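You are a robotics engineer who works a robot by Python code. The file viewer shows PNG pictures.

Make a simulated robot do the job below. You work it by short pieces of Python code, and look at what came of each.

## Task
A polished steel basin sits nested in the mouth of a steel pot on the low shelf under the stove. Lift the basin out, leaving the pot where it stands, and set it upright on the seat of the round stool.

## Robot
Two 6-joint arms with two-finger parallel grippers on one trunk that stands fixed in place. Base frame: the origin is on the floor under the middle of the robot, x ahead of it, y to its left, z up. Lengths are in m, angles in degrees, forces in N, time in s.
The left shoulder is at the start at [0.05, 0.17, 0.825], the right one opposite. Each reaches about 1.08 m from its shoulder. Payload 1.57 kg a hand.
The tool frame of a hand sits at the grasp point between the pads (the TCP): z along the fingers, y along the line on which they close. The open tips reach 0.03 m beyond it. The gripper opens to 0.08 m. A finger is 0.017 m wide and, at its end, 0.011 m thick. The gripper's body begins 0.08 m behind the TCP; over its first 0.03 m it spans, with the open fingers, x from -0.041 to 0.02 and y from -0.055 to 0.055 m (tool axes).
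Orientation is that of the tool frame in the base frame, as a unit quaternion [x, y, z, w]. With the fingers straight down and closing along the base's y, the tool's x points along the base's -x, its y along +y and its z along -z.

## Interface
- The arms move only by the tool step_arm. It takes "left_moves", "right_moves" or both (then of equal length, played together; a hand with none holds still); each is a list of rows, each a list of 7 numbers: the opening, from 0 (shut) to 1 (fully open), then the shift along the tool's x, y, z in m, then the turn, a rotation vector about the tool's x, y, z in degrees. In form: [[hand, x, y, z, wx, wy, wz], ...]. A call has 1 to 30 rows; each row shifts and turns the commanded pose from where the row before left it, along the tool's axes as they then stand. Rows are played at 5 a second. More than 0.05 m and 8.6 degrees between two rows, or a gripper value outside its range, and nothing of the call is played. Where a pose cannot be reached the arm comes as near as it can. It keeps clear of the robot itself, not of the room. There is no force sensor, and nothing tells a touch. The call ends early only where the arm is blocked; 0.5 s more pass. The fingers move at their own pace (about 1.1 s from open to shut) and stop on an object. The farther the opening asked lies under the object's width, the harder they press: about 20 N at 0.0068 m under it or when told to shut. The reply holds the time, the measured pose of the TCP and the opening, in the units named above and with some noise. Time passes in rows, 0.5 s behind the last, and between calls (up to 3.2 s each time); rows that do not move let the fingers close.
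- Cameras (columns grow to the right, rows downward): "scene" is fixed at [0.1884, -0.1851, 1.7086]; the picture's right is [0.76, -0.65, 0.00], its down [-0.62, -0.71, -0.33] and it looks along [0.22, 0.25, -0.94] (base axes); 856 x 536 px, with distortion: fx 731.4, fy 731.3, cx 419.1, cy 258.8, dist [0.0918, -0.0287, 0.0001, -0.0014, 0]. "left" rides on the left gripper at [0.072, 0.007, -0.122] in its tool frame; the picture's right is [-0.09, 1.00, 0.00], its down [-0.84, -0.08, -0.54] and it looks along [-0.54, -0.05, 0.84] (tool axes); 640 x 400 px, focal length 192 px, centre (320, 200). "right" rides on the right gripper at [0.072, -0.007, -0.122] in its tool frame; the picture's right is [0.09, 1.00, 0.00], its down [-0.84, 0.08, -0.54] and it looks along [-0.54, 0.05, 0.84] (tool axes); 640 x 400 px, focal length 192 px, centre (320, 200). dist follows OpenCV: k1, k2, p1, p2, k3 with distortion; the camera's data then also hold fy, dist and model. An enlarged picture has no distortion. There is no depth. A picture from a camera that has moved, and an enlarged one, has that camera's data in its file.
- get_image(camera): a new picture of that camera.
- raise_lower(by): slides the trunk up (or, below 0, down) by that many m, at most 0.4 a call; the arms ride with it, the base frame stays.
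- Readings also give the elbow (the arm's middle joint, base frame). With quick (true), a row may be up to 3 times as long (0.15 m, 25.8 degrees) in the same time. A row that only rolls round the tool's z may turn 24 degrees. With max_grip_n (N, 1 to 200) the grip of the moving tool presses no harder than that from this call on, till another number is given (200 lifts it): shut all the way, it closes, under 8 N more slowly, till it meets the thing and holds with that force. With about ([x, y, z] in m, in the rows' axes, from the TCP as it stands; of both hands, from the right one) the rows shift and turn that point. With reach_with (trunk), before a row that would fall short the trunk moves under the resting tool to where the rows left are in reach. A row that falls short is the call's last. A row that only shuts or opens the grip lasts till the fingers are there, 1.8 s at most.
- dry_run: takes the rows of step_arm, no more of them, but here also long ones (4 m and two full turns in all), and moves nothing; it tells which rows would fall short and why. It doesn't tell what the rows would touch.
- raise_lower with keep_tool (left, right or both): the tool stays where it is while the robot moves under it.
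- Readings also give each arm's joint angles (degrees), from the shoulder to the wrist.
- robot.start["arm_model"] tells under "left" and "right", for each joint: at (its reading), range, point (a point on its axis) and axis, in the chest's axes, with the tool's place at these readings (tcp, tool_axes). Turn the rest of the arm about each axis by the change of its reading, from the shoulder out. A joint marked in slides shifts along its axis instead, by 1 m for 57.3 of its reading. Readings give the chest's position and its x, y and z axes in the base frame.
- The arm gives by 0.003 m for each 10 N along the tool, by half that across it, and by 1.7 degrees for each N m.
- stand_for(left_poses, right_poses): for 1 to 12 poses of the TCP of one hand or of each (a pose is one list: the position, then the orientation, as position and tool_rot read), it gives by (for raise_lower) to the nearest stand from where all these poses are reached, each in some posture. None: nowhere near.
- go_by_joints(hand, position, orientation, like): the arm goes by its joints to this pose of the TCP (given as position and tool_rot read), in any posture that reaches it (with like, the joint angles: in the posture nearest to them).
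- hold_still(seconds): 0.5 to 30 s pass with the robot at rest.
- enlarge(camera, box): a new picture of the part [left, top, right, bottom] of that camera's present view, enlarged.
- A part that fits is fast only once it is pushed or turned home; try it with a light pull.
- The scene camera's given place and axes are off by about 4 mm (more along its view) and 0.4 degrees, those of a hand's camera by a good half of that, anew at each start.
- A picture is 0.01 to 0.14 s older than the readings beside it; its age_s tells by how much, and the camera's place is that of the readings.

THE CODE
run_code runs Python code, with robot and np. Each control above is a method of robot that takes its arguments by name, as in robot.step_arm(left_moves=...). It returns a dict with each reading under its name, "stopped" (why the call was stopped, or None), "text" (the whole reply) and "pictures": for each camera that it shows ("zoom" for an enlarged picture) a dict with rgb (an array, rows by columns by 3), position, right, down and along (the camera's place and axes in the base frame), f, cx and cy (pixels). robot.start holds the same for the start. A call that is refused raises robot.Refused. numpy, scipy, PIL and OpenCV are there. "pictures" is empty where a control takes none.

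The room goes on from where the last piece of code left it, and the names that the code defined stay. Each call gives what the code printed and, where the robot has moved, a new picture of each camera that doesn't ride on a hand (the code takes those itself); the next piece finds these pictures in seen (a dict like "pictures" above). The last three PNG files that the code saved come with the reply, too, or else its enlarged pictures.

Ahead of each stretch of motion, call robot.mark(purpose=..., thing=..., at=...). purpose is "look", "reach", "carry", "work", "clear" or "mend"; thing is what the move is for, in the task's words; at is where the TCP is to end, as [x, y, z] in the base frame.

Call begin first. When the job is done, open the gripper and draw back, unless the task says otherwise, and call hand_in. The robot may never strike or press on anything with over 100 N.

Request:
begin()

```text
The code runs in /workdir/runs/start0.
clock: 0.0
left_position: [0.6508, 0.1692, 0.604]
left_tool_rot: [0.0, 1.0, 0.0, 0.0]
left_gripper_width: 0.0801
left_joint angles: [0.0, 0.0, 5.5, 6.0, 0.0, -90.0, 0.0]
left_elbow: [0.5494, 0.1701, 0.8215]
right_position: [0.7075, 0.0637, 0.6029]
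right_tool_rot: [0.001, 1.0, 0.0, -0.001]
right_gripper_width: 0.0803
right_joint angles: [-19.5, 0.0, 6.6, 10.4, 0.0, -90.0, 19.5]
right_elbow: [0.6115, 0.0279, 0.8241]
trunk travel left (down, up): [-0.33, 0.64]
chest position: [0.0002, -0.0001, 0.8241]
chest axes: [[1.0, -0.0002, -0.0006], [0.0002, 1.0, -0.0003], [0.0006, 0.0003, 1.0]]
at 0 s; pictures: scene
```

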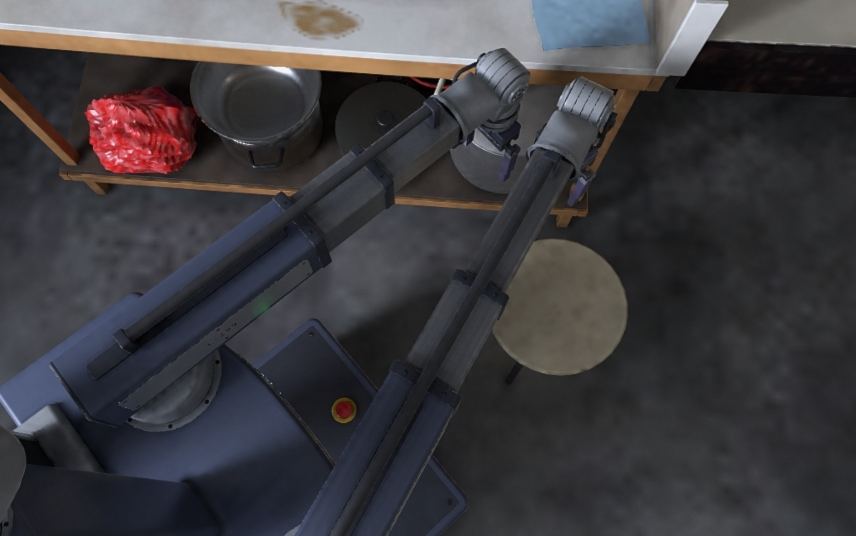

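```python
import pprint
from PIL import Image
s=robot.start
for k,v in s.items():
    if k!='pictures': print(k, v if k!='arm_model' else ''); 
pprint.pprint(s['arm_model'])
for c in ['left','right']:
    r=robot.get_image(camera=c)
    p=r['pictures'][c]
    print({k:v for k,v in p.items() if k!='rgb'})
    Image.fromarray(p['rgb']).resize((1280,800),Image.LANCZOS).save(f'{c}0.png')
r=robot.enlarge(camera='scene',box=[160,30,360,200])
p=r['pictures']['zoom'];print({k:v for k,v in p.items() if k!='rgb'})
Image.fromarray(p['rgb']).save('z0.png')
print({k:v for k,v in s['pictures']['scene'].items() if k!='rgb'})
```

```text
stopped None
text clock: 0.0
left_position: [0.6508, 0.1692, 0.604]
left_tool_rot: [0.0, 1.0, 0.0, 0.0]
left_gripper_width: 0.0801
left_joint angles: [0.0, 0.0, 5.5, 6.0, 0.0, -90.0, 0.0]
left_elbow: [0.5494, 0.1701, 0.8215]
right_position: [0.7075, 0.0637, 0.6029]
right_tool_rot: [0.001, 1.0, 0.0, -0.001]
right_gripper_width: 0.0803
right_joint angles: [-19.5, 0.0, 6.6, 10.4, 0.0, -90.0, 19.5]
right_elbow: [0.6115, 0.0279, 0.8241]
trunk travel left (down, up): [-0.33, 0.64]
chest position: [0.0002, -0.0001, 0.8241]
chest axes: [[1.0, -0.0002, -0.0006], [0.0002, 1.0, -0.0003], [0.0006, 0.0003, 1.0]]
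clock 0.0
left_position [0.6508, 0.1692, 0.604]
left_tool_rot [0.0, 1.0, 0.0, 0.0]
left_gripper_width 0.0801
left_joint angles [0.0, 0.0, 5.5, 6.0, 0.0, -90.0, 0.0]
left_elbow [0.5494, 0.1701, 0.8215]
right_position [0.7075, 0.0637, 0.6029]
right_tool_rot [0.001, 1.0, 0.0, -0.001]
right_gripper_width 0.0803
right_joint angles [-19.5, 0.0, 6.6, 10.4, 0.0, -90.0, 19.5]
right_elbow [0.6115, 0.0279, 0.8241]
trunk travel left (down, up) [-0.33, 0.64]
chest position [0.0002, -0.0001, 0.8241]
chest axes [[1.0, -0.0002, -0.0006], [0.0002, 1.0, -0.0003], [0.0006, 0.0003, 1.0]]
arm_model 
{'left': {'at': [0.0, 0.0, 5.51, 5.98, 0.0, -90.0, 0.0],
          'axis': [[-0.0006, -0.0003, 1.0],
                   [0.0, 0.0, 0.0],
                   [1.0, 0.0, 0.0006],
                   [1.0, 0.0, 0.0006],
                   [-1.0, 0.0, -0.0006],
                   [0.0, -1.0, -0.0004],
                   [-0.0006, -0.0004, 1.0]],
          'point': [[0.0496, 0.1698, -0.1092],
                    [0.0495, 0.1697, 0.0008],
                    [0.4257, 0.1697, 0.001],
                    [0.5501, 0.1697, 0.0011],
                    [0.5501, 0.1697, 0.0011],
                    [0.6501, 0.1697, 0.0011],
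                    [0.6501, 0.1698, -0.0639]],
          'range': [[-107.0, 107.0],
                    [0.0, 0.0],
                    [0.0, 14.0],
                    [0.0, 14.0],
                    [-164.0, 164.0],
                    [-115.0, 115.0],
                    [-172.0, 172.0]],
          'slides': [False, False, True, True, False, False, False],
          'tcp': [0.6502, 0.1698, -0.2189],
          'tool_axes': [[-1.0, 0.0, -0.0006],
                        [0.0, 1.0, 0.0004],
                        [0.0006, 0.0004, -1.0]]},
 'right': {'at': [-19.5, 0.0, 6.6, 10.45, -0.01, -89.99, 19.51],
           'axis': [[0.0006, 0.0003, -1.0],
                    [0.0, 0.0, 0.0],
                    [0.9427, 0.3338, 0.0007],
                    [0.9427, 0.3338, 0.0007],
                    [0.9427, 0.3338, 0.0007],
                    [0.3338, -0.9427, 0.0001],
                    [0.0008, 0.0002, -1.0]],
           'point': [[0.0496, -0.1702, -0.1093],
                     [0.0495, -0.1703, 0.0007],
                     [0.4219, -0.0384, 0.0009],
                     [0.6127, 0.0291, 0.0011],
                     [0.6127, 0.0291, 0.0011],
                     [0.7069, 0.0625, 0.0011],
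                     [0.707, 0.0625, -0.0639]],
           'range': [[-107.0, 107.0],
                     [0.0, 0.0],
                     [0.0, 14.0],
                     [0.0, 14.0],
                     [-164.0, 164.0],
                     [-115.0, 115.0],
                     [-172.0, 172.0]],
           'slides': [False, False, True, True, False, False, False],
           'tcp': [0.7071, 0.0626, -0.2189],
           'tool_axes': [[-1.0, 0.0002, -0.0008],
                         [0.0003, 1.0, 0.0002],
                         [0.0008, 0.0002, -1.0]]}}
{'position': array([0.5778, 0.178 , 0.7254]), 'right': array([9.210e-02, 9.957e-01, 2.000e-04]), 'down': array([ 0.8379, -0.0776,  0.5403]), 'along': array([ 0.5379, -0.0496, -0.8415]), 'f': 192.4, 'cx': 320.0, 'cy': 200.0, 'age_s': 0.038}
{'position': array([0.6352, 0.057 , 0.7261]), 'right': array([-0.0918,  0.9958, -0.001 ]), 'down': array([0.8367, 0.0777, 0.5421]), 'along': array([ 0.5399,  0.049 , -0.8403]), 'f': 192.4, 'cx': 320.0, 'cy': 200.0, 'age_s': 0.025}
{'position': array([ 0.1884, -0.1851,  1.7086]), 'right': array([ 0.7561, -0.6544,  0.    ]), 'down': array([-0.6177, -0.7138, -0.3301]), 'along': array([ 0.216 ,  0.2496, -0.9439]), 'f': 2326.9, 'cx': 927.8, 'cy': 721.3, 'age_s': 0.048}
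{'position': array([ 0.1884, -0.1851,  1.7086]), 'right': array([ 0.7561, -0.6544,  0.    ]), 'down': array([-0.6177, -0.7138, -0.3301]), 'along': array([ 0.216 ,  0.2496, -0.9439]), 'f': 731.4, 'cx': 419.1, 'cy': 258.8, 'fy': 731.3, 'dist': array([ 0.0918, -0.0287,  0.0001, -0.0014,  0.    ]), 'model': 'radial', 'age_s': 0.048}
at 0 s; pictures: left0.png, right0.png, z0.png
```

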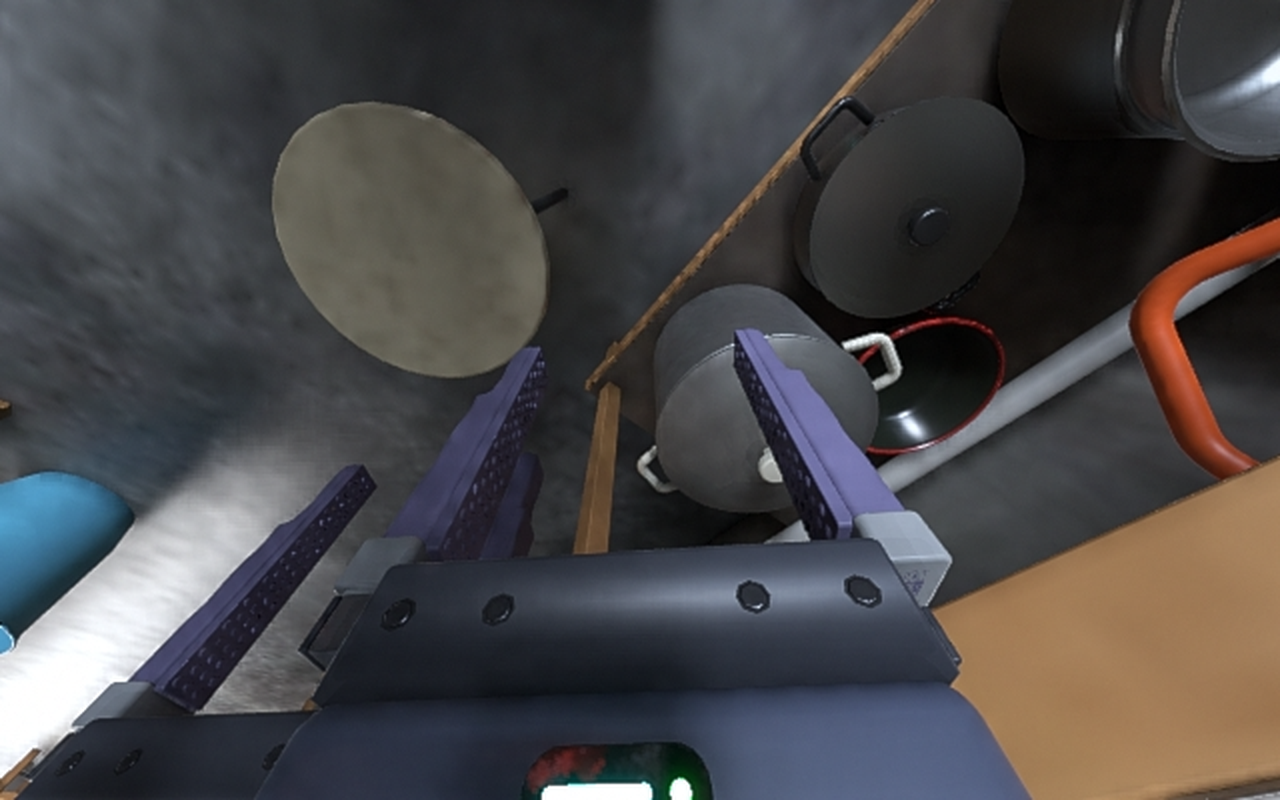

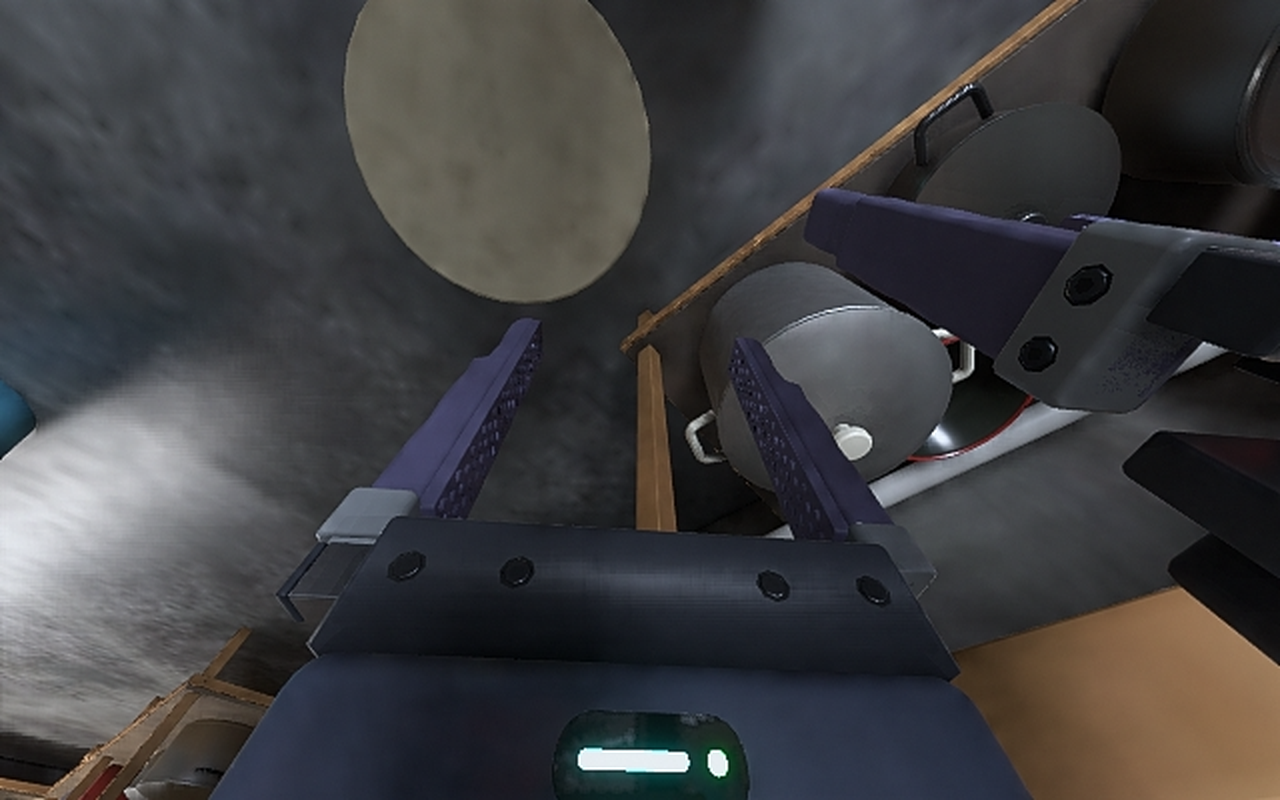

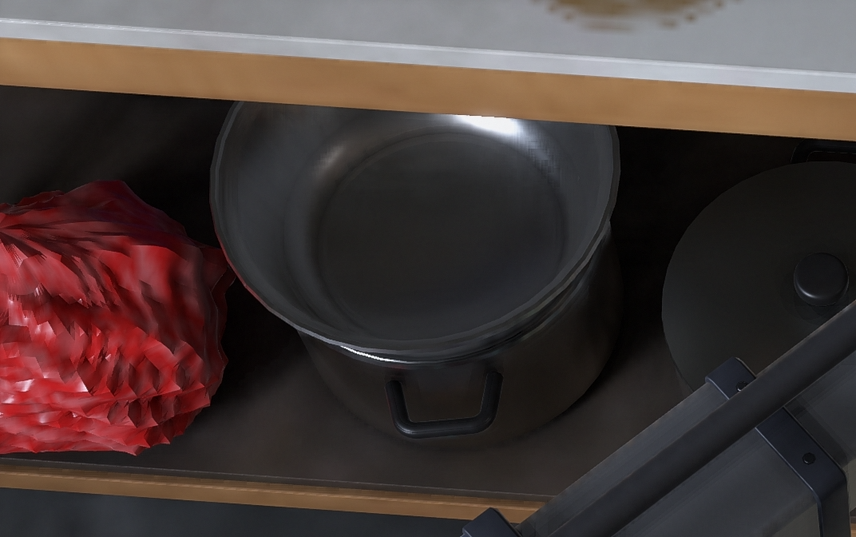

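```python
import cv2
from scipy.spatial.transform import Rotation as R
P={}
P['scene']=robot.get_image(camera='scene')['pictures']['scene']
P['left']=robot.get_image(camera='left')['pictures']['left']
P['right']=robot.get_image(camera='right')['pictures']['right']
def ray(p,u,v):
    if 'dist' in p:
        K=np.array([[p['f'],0,p['cx']],[0,p.get('fy',p['f']),p['cy']],[0,0,1.]])
        x,y=cv2.undistortPoints(np.array([[[u,v]]],float),K,np.array(p['dist'],float))[0,0]
    else:
        x=(u-p['cx'])/p['f'];y=(v-p['cy'])/p['f']
    d=np.array(p['along'])+x*np.array(p['right'])+y*np.array(p['down'])
    return np.array(p['position']),d/np.linalg.norm(d)
def proj(p,X):
    X=np.atleast_2d(X)-np.array(p['position'])
    c=np.stack([X@p['right'],X@p['down'],X@p['along']],1)
    x=c[:,0]/c[:,2];y=c[:,1]/c[:,2]
    if 'dist' in p:
        k1,k2,p1,p2,k3=p['dist'];r2=x*x+y*y;k=1+k1*r2+k2*r2**2+k3*r2**3
        x,y=x*k+2*p1*x*y+p2*(r2+2*x*x),y*k+p1*(r2+2*y*y)+2*p2*x*y
    return np.stack([p['cx']+p['f']*x,p['cy']+p.get('fy',p['f'])*y],1)
def onz(p,u,v,z):
    o,d=ray(p,u,v);return o+d*(z-o[2])/d[2]
def tri(*obs):
    A=np.zeros((3,3));b=np.zeros(3);rs=[ray(*o) for o in obs]
    for o,d in rs:
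        M=np.eye(3)-np.outer(d,d);A+=M;b+=M@o
    X=np.linalg.solve(A,b)
    return X,[round(float(np.linalg.norm(np.cross(X-o,d))),4) for o,d in rs]
def zoom(cam,box,name,gamma=0.6):
    p=robot.enlarge(camera=cam,box=box)['pictures']['zoom']
    im=(255*(p['rgb']/255.)**gamma).astype(np.uint8)
    Image.fromarray(im).save(name+'.png');P[name]=p
    print(name,im.shape)
    return p
zoom('left',[480,0,640,100],'l1');zoom('right',[520,0,640,110],'r1');zoom('scene',[180,45,340,180],'s1');
```

```text
l1 (400, 640, 3)
r1 (400, 640, 3)
s1 (537, 856, 3)
at 0 s; pictures: l1.png, r1.png, s1.png
```

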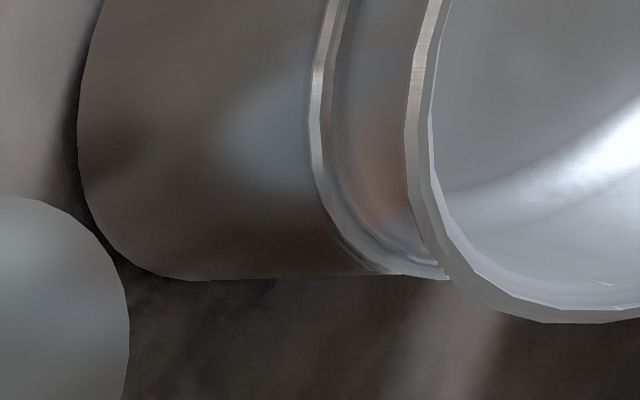

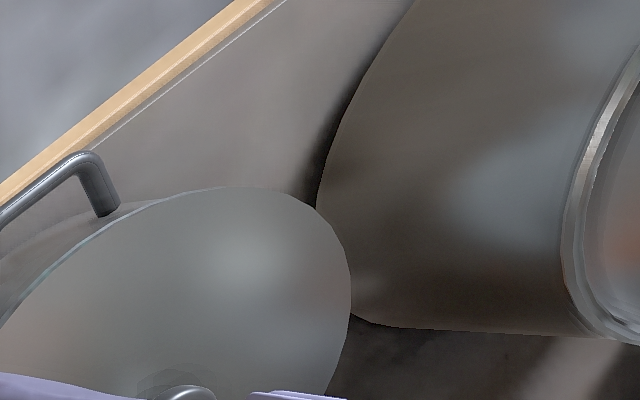

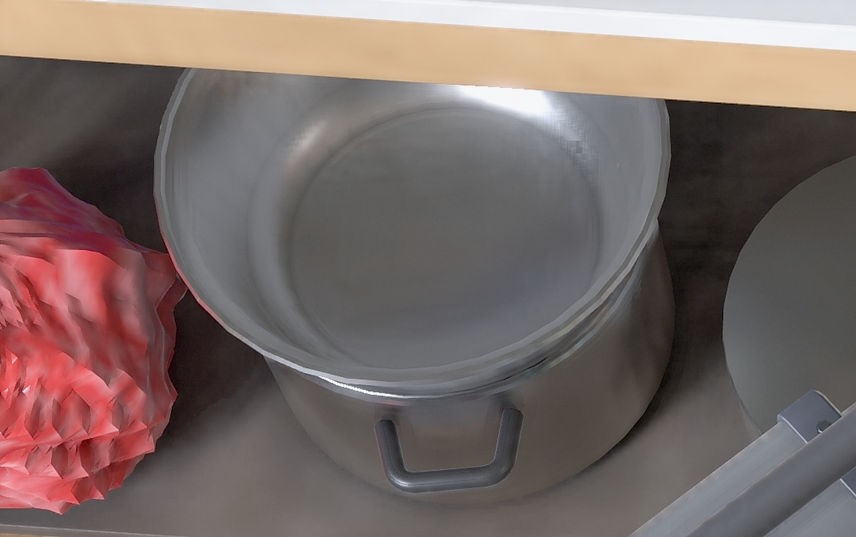

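```python
from scipy.optimize import least_squares
def fitcircle(obs,x0,tilt=False):
    def res(x):
        r=[]
        th=np.linspace(0,2*np.pi,1441)
        C=np.stack([x[3]*np.cos(th),x[3]*np.sin(th),0*th],1)
        if tilt: C=R.from_rotvec([x[4],x[5],0]).apply(C)
        C=C+x[:3]
        for name,pts in obs:
            p=P[name]
            for u,v in pts:
                o,d=ray(p,u,v)
                n=R.from_rotvec([x[4],x[5],0]).apply([0,0,1]) if tilt else np.array([0,0,1.])
                t=((x[:3]-o)@n)/(d@n);X=o+t*d
                r.append(np.linalg.norm(X-x[:3])-x[3])
        return np.array(r)
    s=least_squares(res,x0)
    return s.x.round(4),np.sqrt(np.mean(s.fun**2)).round(4)
bas=[('s1',[(186,70),(165,110),(155,155),(155,200),(166,250),(190,290),(222,327),(265,355),(450,378),(510,360),(565,327),(615,285),(650,235),(667,185),(671,140),(666,101)]),
('l1',[(430,0),(412,60),(405,130),(408,200),(422,240),(450,280),(495,310),(545,323),(600,323),(640,317)])]
print('basin',fitcircle(bas,[0.45,0.55,0.4,0.15]))
pot=[('l1',[(328,0),(314,60),(309,120),(313,175),(328,220),(355,255),(385,273)]),('r1',[(640,42),(605,90),(580,150),(565,210),(562,260),(572,305),(600,337)]),('s1',[(330,385),(400,399),(470,393),(540,368)])]
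print('pot',fitcircle(pot,[0.45,0.55,0.35,0.13]))
pb=[('l1',[(97,0),(82,70),(77,130),(80,180),(95,230),(130,263)]),('r1',[(415,0),(370,65),(335,135),(317,200)]),('s1',[(668,360),(640,420),(580,470),(510,497)])]
print('potbottom',fitcircle(pb,[0.45,0.55,0.15,0.13]))
zoom('scene',[470,225,650,395],'s2');zoom('left',[120,35,300,200],'l2');zoom('right',[150,0,350,160],'r2');
```

```text
basin (array([0.4958, 0.7027, 0.3414, 0.138 ]), np.float64(0.0013))
pot (array([0.497 , 0.6955, 0.2859, 0.1136]), np.float64(0.0028))
potbottom (array([ 4.7224960e+02, -1.6002226e+03,  1.4850000e-01,  1.6688826e+03]), np.float64(0.0116))
s2 (537, 856, 3)
l2 (400, 640, 3)
r2 (400, 640, 3)
at 0 s; pictures: s2.png, l2.png, r2.png
```

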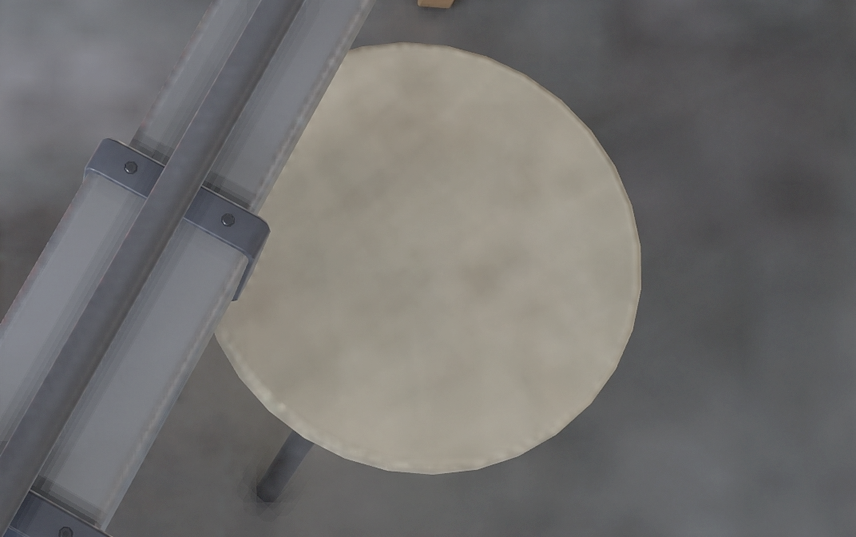

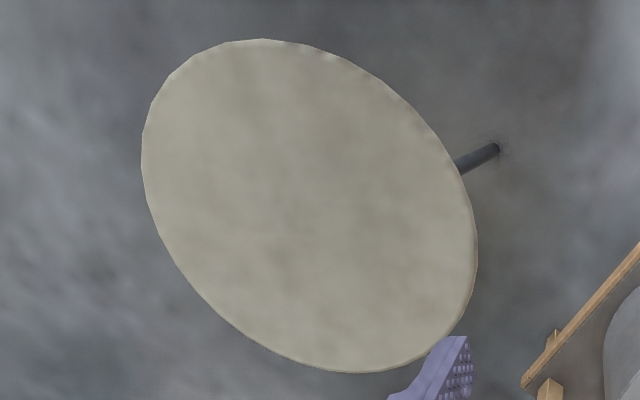

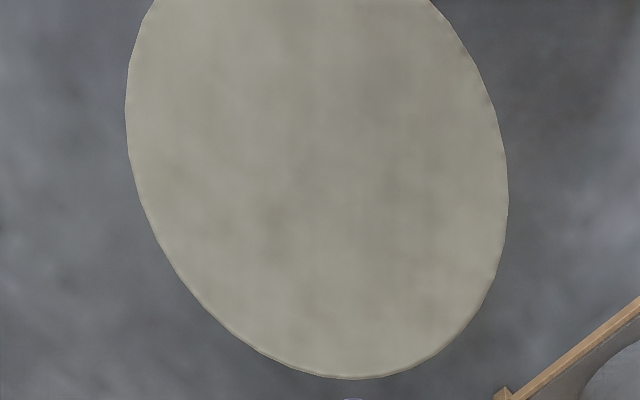

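```python
st=[('s2',[(355,48),(410,42),(490,56),(560,98),(612,160),(638,230),(638,300),(615,370),(560,430),(490,465),(430,474),(360,463),(300,432),(250,390),(218,340)]),
('l2',[(265,39),(200,52),(160,88),(141,150),(150,210),(185,275),(240,332),(300,365),(360,373),(410,362),(465,310),(478,250),(462,175),(420,113),(370,70),(320,47)]),
('r2',[(152,0),(130,60),(125,120),(138,190),(175,270),(230,332),(290,367),(350,379),(410,367),(465,335),(497,275),(509,200),(497,120),(470,55),(432,0)])]
print('stool',fitcircle(st,[0.6,-0.1,0.3,0.13]))
# shelf corner
print('shelf corner',tri((P['scene'],586,215),(P['left'],294,193),(P['right'],312,174)))
print('knob',tri((P['scene'],385,118),(P['left'],464,113)))
for z in [0.1,0.12,0.14]:
    print(z,[onz(P['scene'],*q,z).round(3) for q in [(60,173),(290,192),(586,209)]], [onz(P['left'],*q,z).round(3) for q in [(466,0),(294,191)]])
zoom('scene',[560,0,760,130],'s3');zoom('left',[400,80,640,400],'l3');zoom('right',[420,150,640,400],'r3');
```

```text
stool (array([ 0.6546, -0.067 ,  0.3019,  0.139 ]), np.float64(0.0022))
shelf corner (array([0.90568579, 0.05638298, 0.15184013]), [0.0018, 0.0018, 0.0012])
knob (array([0.6822944 , 0.50491993, 0.24476929]), [0.0043, 0.0043])
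0.1 [array([0.053, 0.961, 0.1  ]), array([0.434, 0.571, 0.1  ]), array([0.939, 0.075, 0.1  ])] [array([0.46 , 0.529, 0.1  ]), array([0.929, 0.048, 0.1  ])]
0.12 [array([0.055, 0.947, 0.12 ]), array([0.431, 0.562, 0.12 ]), array([0.929, 0.072, 0.12 ])] [array([0.464, 0.517, 0.12 ]), array([0.917, 0.052, 0.12 ])]
0.14 [array([0.057, 0.933, 0.14 ]), array([0.428, 0.552, 0.14 ]), array([0.92 , 0.069, 0.14 ])] [array([0.468, 0.506, 0.14 ]), array([0.906, 0.056, 0.14 ])]
s3 (537, 856, 3)
l3 (400, 640, 3)
r3 (400, 640, 3)
at 0 s; pictures: s3.png, l3.png, r3.png
```

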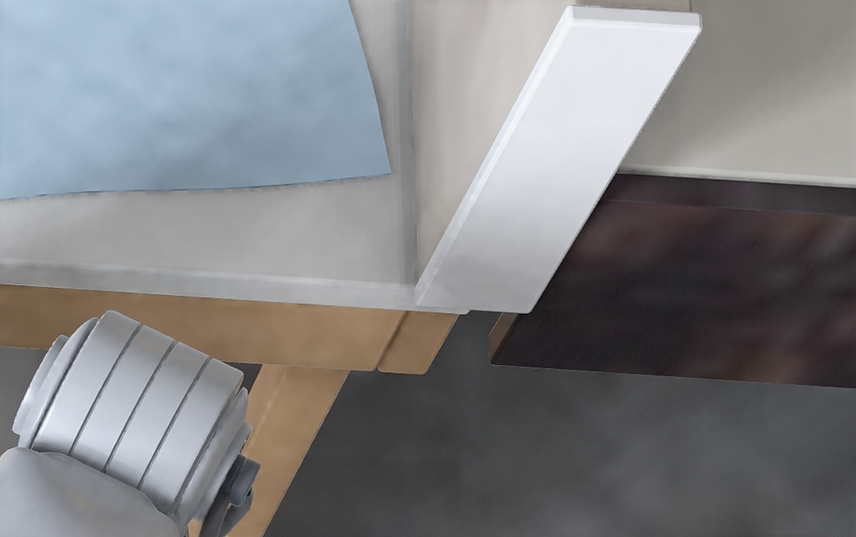

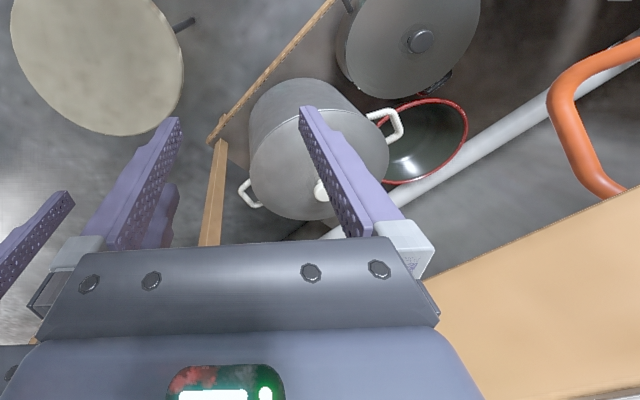

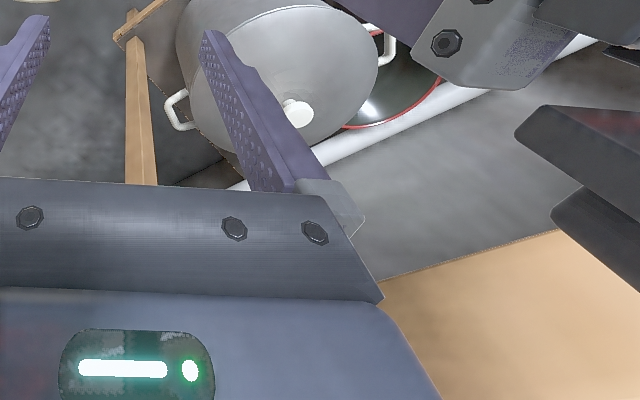

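```python
def plane(p,a,b):
    o,d1=ray(p,*a);_,d2=ray(p,*b);n=np.cross(d1,d2);n/=np.linalg.norm(n);return n,n@o
def lineint(A,B):
    d=np.cross(A[0],B[0]);d/=np.linalg.norm(d)
    X=np.linalg.solve(np.stack([A[0],B[0],[1,-1,0]]),[A[1],B[1],0]);return X.round(4),d.round(4)
o1,d1=ray(P['s1'],0,56);o2,d2=ray(P['s3'],376,370)
n=np.cross(d1,d2);n/=np.linalg.norm(n);S=(n,n@o1)
L=plane(P['l3'],(425,279),(640,186));Rr=plane(P['r3'],(380,281),(558,229))
print('apron low',lineint(S,L),lineint(S,Rr))
o1,d1=ray(P['s1'],150,5);o2,d2=ray(P['s3'],406,311)
n=np.cross(d1,d2);n/=np.linalg.norm(n);S2=(n,n@o1)
L2=plane(P['l3'],(605,400),(640,394))
print('top',lineint(S2,L2))
for z in [.6,.65,.7,.75]:
    print(z,onz(P['s1'],0,56,z).round(3),onz(P['s3'],376,370,z).round(3),onz(P['s1'],150,5,z).round(3),onz(P['s3'],406,311,z).round(3))
zoom('scene',[0,0,300,200],'s4');zoom('left',[540,80,640,260],'l4');zoom('scene',[300,40,500,170],'s5');
```

```text
apron low (array([0.4859, 0.4859, 0.6591]), array([-0.7094,  0.7048,  0.0092])) (array([0.4877, 0.4877, 0.6552]), array([-0.7057,  0.7085,  0.0012]))
top (array([0.4848, 0.4848, 0.7046]), array([-0.7028,  0.7114, -0.0022]))
0.6 [0.331 0.696 0.6  ] [0.94  0.084 0.6  ] [0.397 0.674 0.6  ] [0.97  0.096 0.6  ]
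0.65 [0.325 0.656 0.65 ] [0.906 0.072 0.65 ] [0.387 0.636 0.65 ] [0.935 0.083 0.65 ]
0.7 [0.318 0.617 0.7  ] [0.872 0.06  0.7  ] [0.378 0.597 0.7  ] [0.9  0.07 0.7 ]
0.75 [0.312 0.577 0.75 ] [0.838 0.048 0.75 ] [0.369 0.558 0.75 ] [0.864 0.058 0.75 ]
s4 (537, 856, 3)
l4 (400, 640, 3)
s5 (537, 856, 3)
at 0 s; pictures: s4.png, l4.png, s5.png
```

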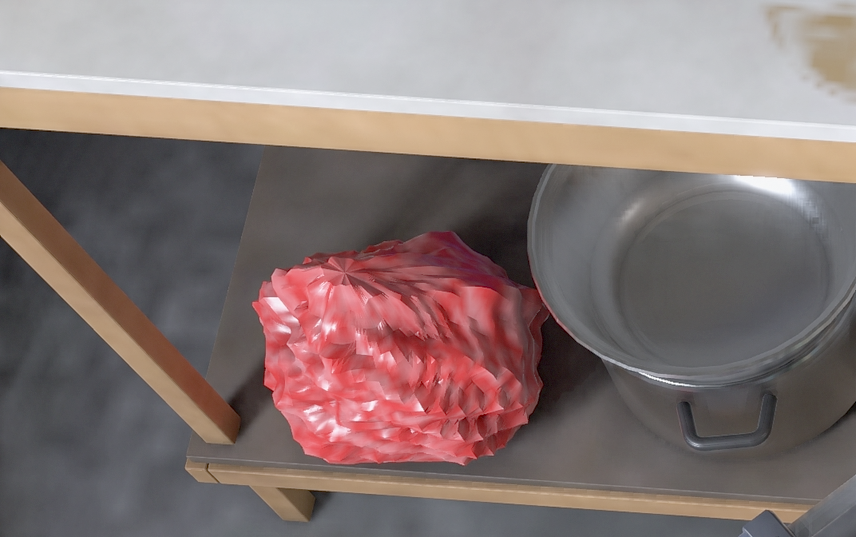

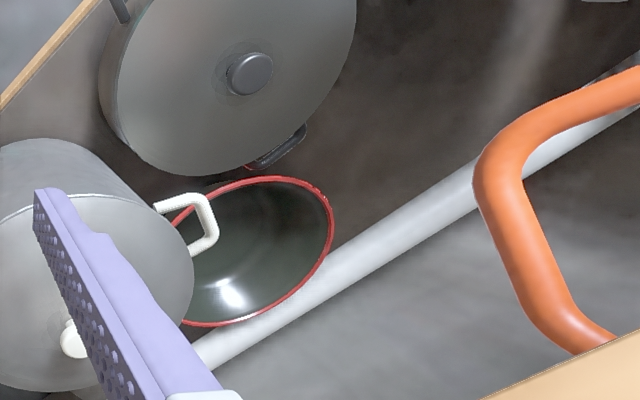

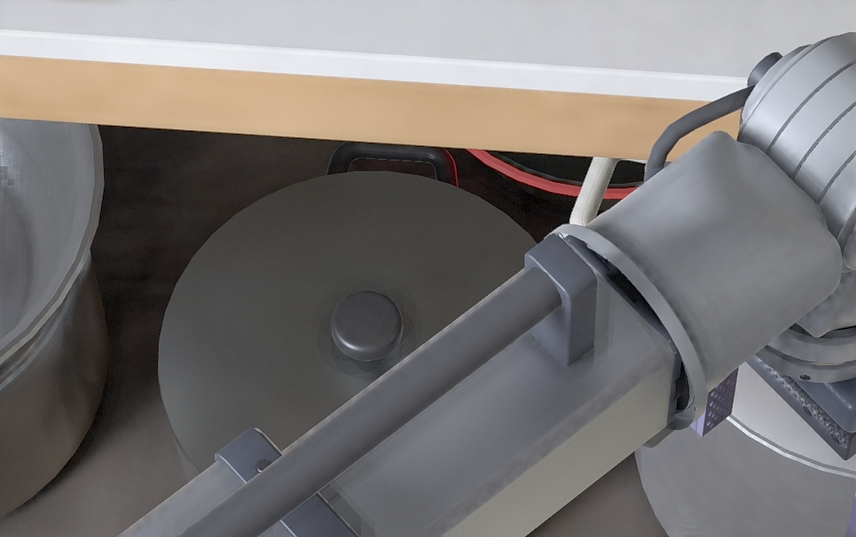

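```python
for dz in [0.02,0.05,0.1,0.25]:
    r=robot.dry_run(left_moves=[[1,0,0,dz,0,0,0]]);print(dz,r['text'])
r=robot.dry_run(left_moves=[[1,0,0,.02,0,0,0]]*12,right_moves=[[1,0,0,.02,0,0,0]]*12);print(r)
print('blue',tri((P['left'],65,258),(P['right'],17,210)))
print(proj(P['scene'],[[0.34,-0.515,0.27],[0.34,-0.515,0.0],[0.45,-0.45,0.27]]))
print('big pot knob',tri((P['left'],386,233),(P['right'],426,220)))
for z in [.1,.2,.3]: print([onz(P['scene'],*q,z).round(3) for q in [(314,319),(466,503),(344,410)]])
```

```text
0.02 left hand would fall short: row 1 (row 1: the arm can't take that pose from this posture; short by 0.02 m and 0.0 degrees; no clear posture reaches the last pose from here; with reach_with the robot looks for a place from which the rows are in reach)
0.05 left hand would fall short: row 1 (row 1: the arm can't take that pose from this posture; short by 0.05 m and 0.0 degrees; the last pose is in reach with the trunk moved by -0.05 m; with reach_with the robot looks for a place from which the rows are in reach)
0.1 left hand would fall short: row 1 (row 1: the arm can't take that pose from this posture; short by 0.1 m and 0.0 degrees; the last pose is in reach with the trunk moved by -0.1 m; with reach_with the robot looks for a place from which the rows are in reach)
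0.25 left hand would fall short: row 1 (row 1: the arm can't take that pose from this posture; short by 0.25 m and 0.0 degrees; the last pose is in reach with the trunk moved by -0.25 m; with reach_with the robot looks for a place from which the rows are in reach)
{'stopped': None, 'text': "left hand would fall short: row 1, 2, 3, 4, 5, 6, 7, 8, 9, 10, 11, 12 (row 1: the arm can't take that pose from this posture; short by 0.02 m and 0.0 degrees; no clear posture reaches the last pose from here; with reach_with the robot looks for a place from which the rows are in reach)\nright hand would fall short: row 1, 2, 3, 4, 5, 6, 7, 8, 9, 10, 11, 12 (row 1: the arm can't take that pose from this posture; short by 0.02 m and 0.0 degrees; no clear posture reaches the last pose from here; with reach_with the robot looks for a place from which the rows are in reach)", 'left hand would fall short': "row 1, 2, 3, 4, 5, 6, 7, 8, 9, 10, 11, 12 (row 1: the arm can't take that pose from this posture; short by 0.02 m and 0.0 degrees; no clear posture reaches the last pose from here; with reach_with the robot looks for a place from which the rows are in reach)", 'right hand would fall short': "row 1, 2, 3, 4, 5, 6, 7, 8, 9, 10, 11, 12 (row 1: the arm can't take that pose from this posture; short by 0.02 m and 0.0 degrees; no clear posture reaches the last pose from here; with reach_with the robot looks for a place from which the rows are in reach)", 'pictures': {}}
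blue (array([ 1.23913812, -1.19997412,  0.05367593]), [0.0, 0.0])
[[607.88311959 611.58108777]
 [576.66959767 595.82528791]
 [623.77566791 536.12062858]]
big pot knob (array([0.85319098, 0.28536914, 0.4330466 ]), [0.0024, 0.0024])
[array([0.283, 0.287, 0.1  ]), array([ 0.28 , -0.228,  0.1  ]), array([0.207, 0.084, 0.1  ])]
[array([0.277, 0.257, 0.2  ]), array([ 0.274, -0.225,  0.2  ]), array([0.206, 0.068, 0.2  ])]
[array([0.271, 0.228, 0.3  ]), array([ 0.269, -0.223,  0.3  ]), array([0.205, 0.051, 0.3  ])]
at 0 s; pictures: scene
```

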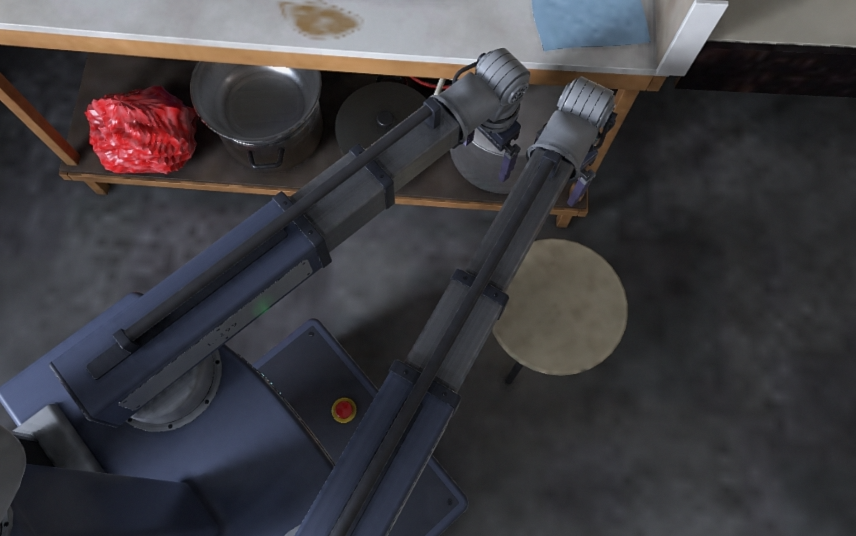

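```python
nn=np.array([1,1,0])/2**.5; tt=np.array([1,-1,0])/2**.5
for q in [(490,48),(505,47),(455,72),(525,65),(585,76),(612,92)]:
    X=onz(P['scene'],*q,0.83);print(q,X.round(3),'n',(X@nn).round(3))
big=[('l3',[(252,160),(270,130),(298,115),(345,113),(375,128),(389,155),(330,218),(295,218),(265,203)]),('r3',[(190,70),(235,25),(290,6),(335,10),(368,35),(378,70),(360,112),(325,140),(210,135)])]
print('big lid',fitcircle(big,[0.85,0.28,0.4,0.12]))
print('handle L',tri((P['l3'],392,112),(P['r3'],385,28)),tri((P['l3'],401,133),(P['r3'],391,57)))
print('handle R',tri((P['l3'],241,191),(P['r3'],168,104)),tri((P['l3'],253,205),(P['r3'],180,127)))
AM=robot.start['arm_model']
def fk(side,q,zc):
    m=AM[side];T=np.eye(4)
    for i in range(7):
        d=q[i]-m['at'][i];a=np.array(m['axis'][i]);A=np.eye(4)
        if np.linalg.norm(a)<.5: continue
        a=a/np.linalg.norm(a)
        if m['slides'][i]: A[:3,3]=a*d/57.3
        else:
            A[:3,:3]=R.from_rotvec(a*np.radians(d)).as_matrix();p=np.array(m['point'][i]);A[:3,3]=p-A[:3,:3]@p
        T=T@A
    return T[:3,:3]@m['tcp']+T[:3,3]+[0,0,zc], R.from_matrix(T[:3,:3]@np.array(m['tool_axes']).T)
def rot(h,phi):
    h=np.radians(h);phi=np.radians(phi);H=np.array([np.cos(h),np.sin(h),0]);Z=np.array([0,0,1.])
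    z=np.sin(phi)*H-np.cos(phi)*Z;y=-(np.cos(phi)*H+np.sin(phi)*Z)
    return R.from_matrix(np.stack([np.cross(y,z),y,z],1))
for j7 in [90,-90]:
    p,r=fk('left',[50,0,1,1,0,-60,j7],0.6);print(j7,p.round(3),np.degrees((r.inv()*rot(50,30)).magnitude()))
```

```text
(490, 48) [0.67  0.219 0.83 ] n 0.629
(505, 47) [0.687 0.206 0.83 ] n 0.632
(455, 72) [0.607 0.222 0.83 ] n 0.587
(525, 65) [0.688 0.167 0.83 ] n 0.604
(585, 76) [0.738 0.099 0.83 ] n 0.592
(612, 92) [0.747 0.057 0.83 ] n 0.569
big lid (array([0.8647, 0.2931, 0.3731, 0.1262]), np.float64(0.0047))
handle L (array([0.77573017, 0.43189175, 0.3251608 ]), [0.0023, 0.0023]) (array([0.80995049, 0.44624188, 0.34410253]), [0.002, 0.002])
handle R (array([0.92391975, 0.14713818, 0.34130629]), [0.0024, 0.0024]) (array([0.95844138, 0.17063458, 0.35199222]), [0.001, 0.001])
90 [0.4   0.587 0.411] 0.03653754208420301
-90 [0.4   0.587 0.41 ] 179.9952208495241
at 0 s; pictures: none, as the robot has not moved
```

```python
robot.mark(purpose='reach',thing='steel basin',at=[0.41,0.60,0.41])
S=robot.raise_lower(by=-0.22);print(S['text'])
def snap(cam,name,gamma=0.65,scale=2):
    p=robot.get_image(camera=cam)['pictures'][cam];P[name]=p
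    im=(255*(p['rgb']/255.)**gamma).astype(np.uint8)
    Image.fromarray(im).resize((im.shape[1]*scale,im.shape[0]*scale),Image.LANCZOS).save(name+'.png')
snap('left','L1');snap('right','R1')
```

```text
clock: 2.9
left_position: [0.652, 0.1687, 0.3823]
left_tool_rot: [0.0, 1.0, 0.0, -0.001]
left_gripper_width: 0.0801
left_joint angles: [0.0, 0.0, 5.5, 6.0, 0.0, -90.0, 0.0]
left_elbow: [0.5531, 0.1694, 0.6047]
right_position: [0.7072, 0.0628, 0.3831]
right_tool_rot: [0.001, 1.0, 0.0, -0.002]
right_gripper_width: 0.0803
right_joint angles: [-19.5, 0.0, 6.6, 10.4, 0.0, -90.0, 19.6]
right_elbow: [0.612, 0.0293, 0.6028]
trunk travel left (down, up): [-0.11, 0.86]
chest position: [0.0005, 0.0, 0.6049]
chest axes: [[1.0, 0.0, -0.0006], [0.0, 1.0, -0.0003], [0.0006, 0.0003, 1.0]]
at 3 s; pictures: scene, L1.png, R1.png
```

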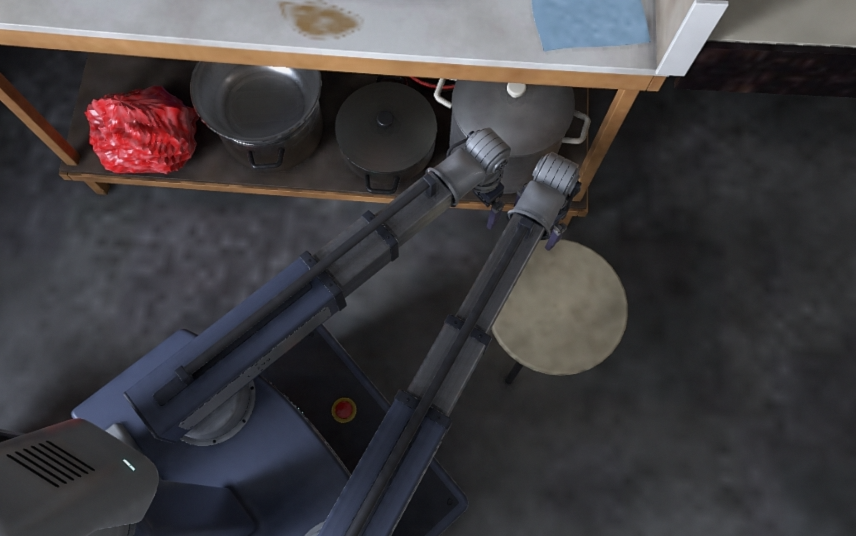

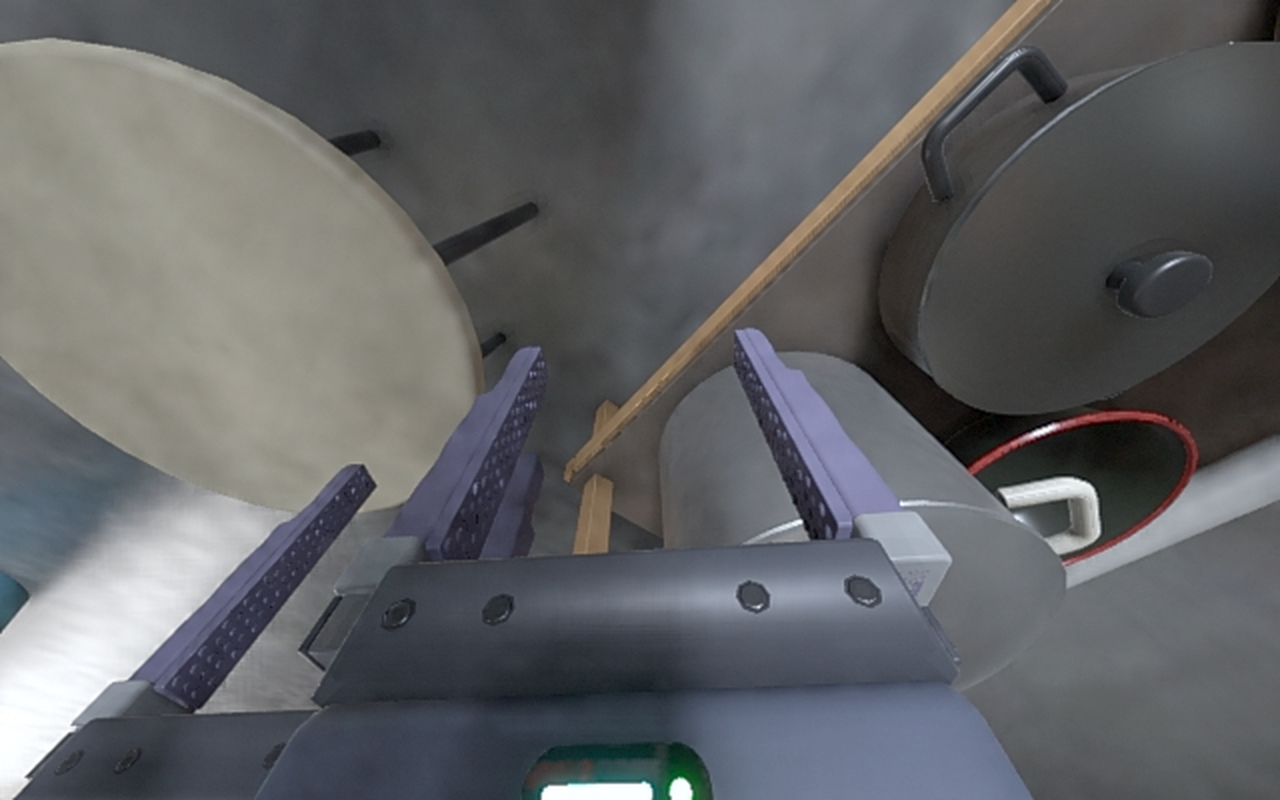

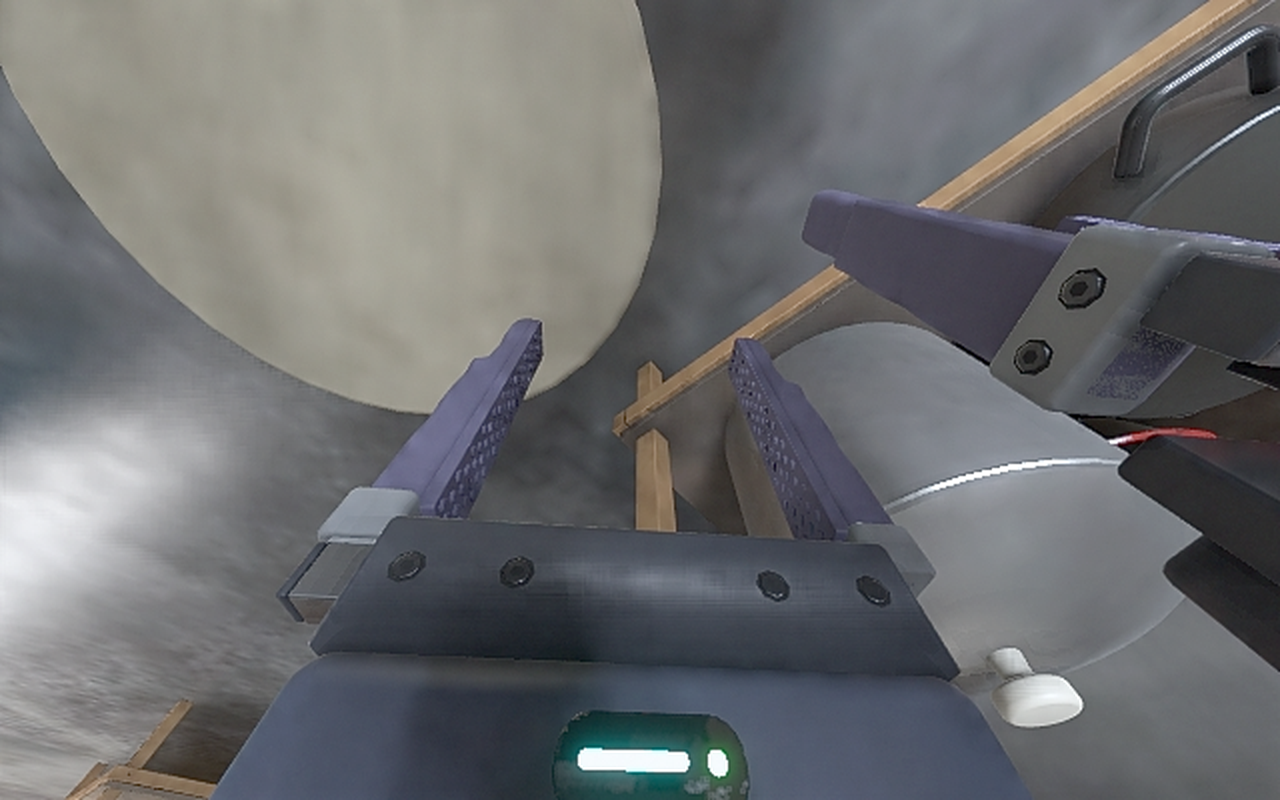

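```python
def pose(S,side): return np.array(S[side+'_position']),R.from_quat(S[side+'_tool_rot'])
def rows_from(p0,r0,poses,grips):
    rows=[]
    for (p,r),g in zip(poses,grips):
        d=r0.inv().apply(p-p0);w=np.degrees((r0.inv()*r).as_rotvec())
        rows.append([float(g),*map(float,d),*map(float,w)]);p0,r0=p,r
    return rows
def ease(N,a=0.2):
    t=(np.arange(N)+.5)/N;v=np.minimum(1,np.minimum(t,1-t)/a);s=np.cumsum(v);return s/s[-1]
def sm(x): x=np.clip(x,0,1);return x*x*(3-2*x)
def lim(rows):
    a=np.array(rows);return np.linalg.norm(a[:,1:4],axis=1).max().round(4),np.linalg.norm(a[:,4:],axis=1).max().round(2)
zc=0.6045
q0=np.array(S['left_joint angles']);N=22;s=ease(N,0.15)
q1=np.array([48,0,0.35,0.35,0,-70,86.])
Ls=[]
for u in s:
    q=q0+(q1-q0)*u
    q[2:4]=q0[2:4]+(q1-q0)[2:4]*(1-(1-u)**2)
    q[5]=q0[5]+(q1-q0)[5]*u**2
    q[6]=q0[6]+(q1-q0)[6]*u**1.2
    Ls.append(fk('left',q,zc))
pL,rL=fk('left',q0,zc)
left=rows_from(pL,rL,Ls,1-0.25*s)
pR,rR=pose(S,'right');tgt=np.array([0.48,-0.40,pR[2]])
sr=np.concatenate([ease(17,0.2),np.ones(N-17)])
right=rows_from(pR,rR,[(pR+(tgt-pR)*u,rR) for u in sr],[1]*N)
print(lim(left),lim(right))
for p,r in Ls[::3]: print(p.round(3),(p@nn).round(3))
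print(robot.dry_run(left_moves=left,right_moves=right)['text'])
```

```text
(np.float64(0.0307), np.float64(8.12)) (np.float64(0.0378), np.float64(0.0))
[0.647 0.174 0.386] 0.581
[0.604 0.229 0.386] 0.589
[0.549 0.292 0.386] 0.595
[0.501 0.347 0.386] 0.6
[0.46  0.398 0.387] 0.607
[0.424 0.45  0.39 ] 0.618
[0.391 0.505 0.395] 0.633
[0.376 0.532 0.399] 0.642
every row is in reach
at 3 s; pictures: scene
```

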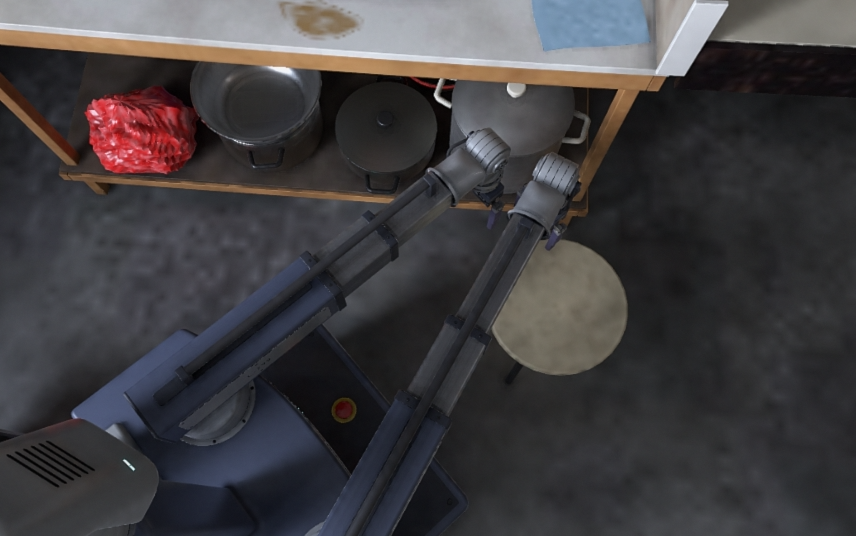

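```python
robot.mark(purpose='reach',thing='steel basin',at=[0.376,0.532,0.399])
S=robot.step_arm(left_moves=left,right_moves=right);print(S['text'])
snap('left','L2');snap('right','R2')
```

```text
clock: 8.1
left_position: [0.3752, 0.5334, 0.3973]
left_tool_rot: [0.907, -0.386, 0.056, -0.162]
left_gripper_width: 0.0609
left_joint angles: [48.2, 0.0, 0.2, 0.6, 0.2, -70.2, 85.7]
left_elbow: [0.261, 0.4038, 0.6044]
right_position: [0.4818, -0.401, 0.3847]
right_tool_rot: [0.001, 1.0, 0.0, -0.001]
right_gripper_width: 0.0803
right_joint angles: [28.0, 0.0, 0.9, 4.2, 0.0, -90.0, -28.0]
right_elbow: [0.3939, -0.3526, 0.6054]
left joints allow a turn about the tool's z of: [250.0, -80.0]
right joints allow a turn about the tool's z of: [200.0, -140.0]
trunk travel left (down, up): [-0.11, 0.86]
chest position: [0.0006, -0.0002, 0.604]
chest axes: [[1.0, 0.0, 0.0001], [0.0, 1.0, -0.0001], [-0.0001, 0.0001, 1.0]]
at 8 s; pictures: scene, L2.png, R2.png
```

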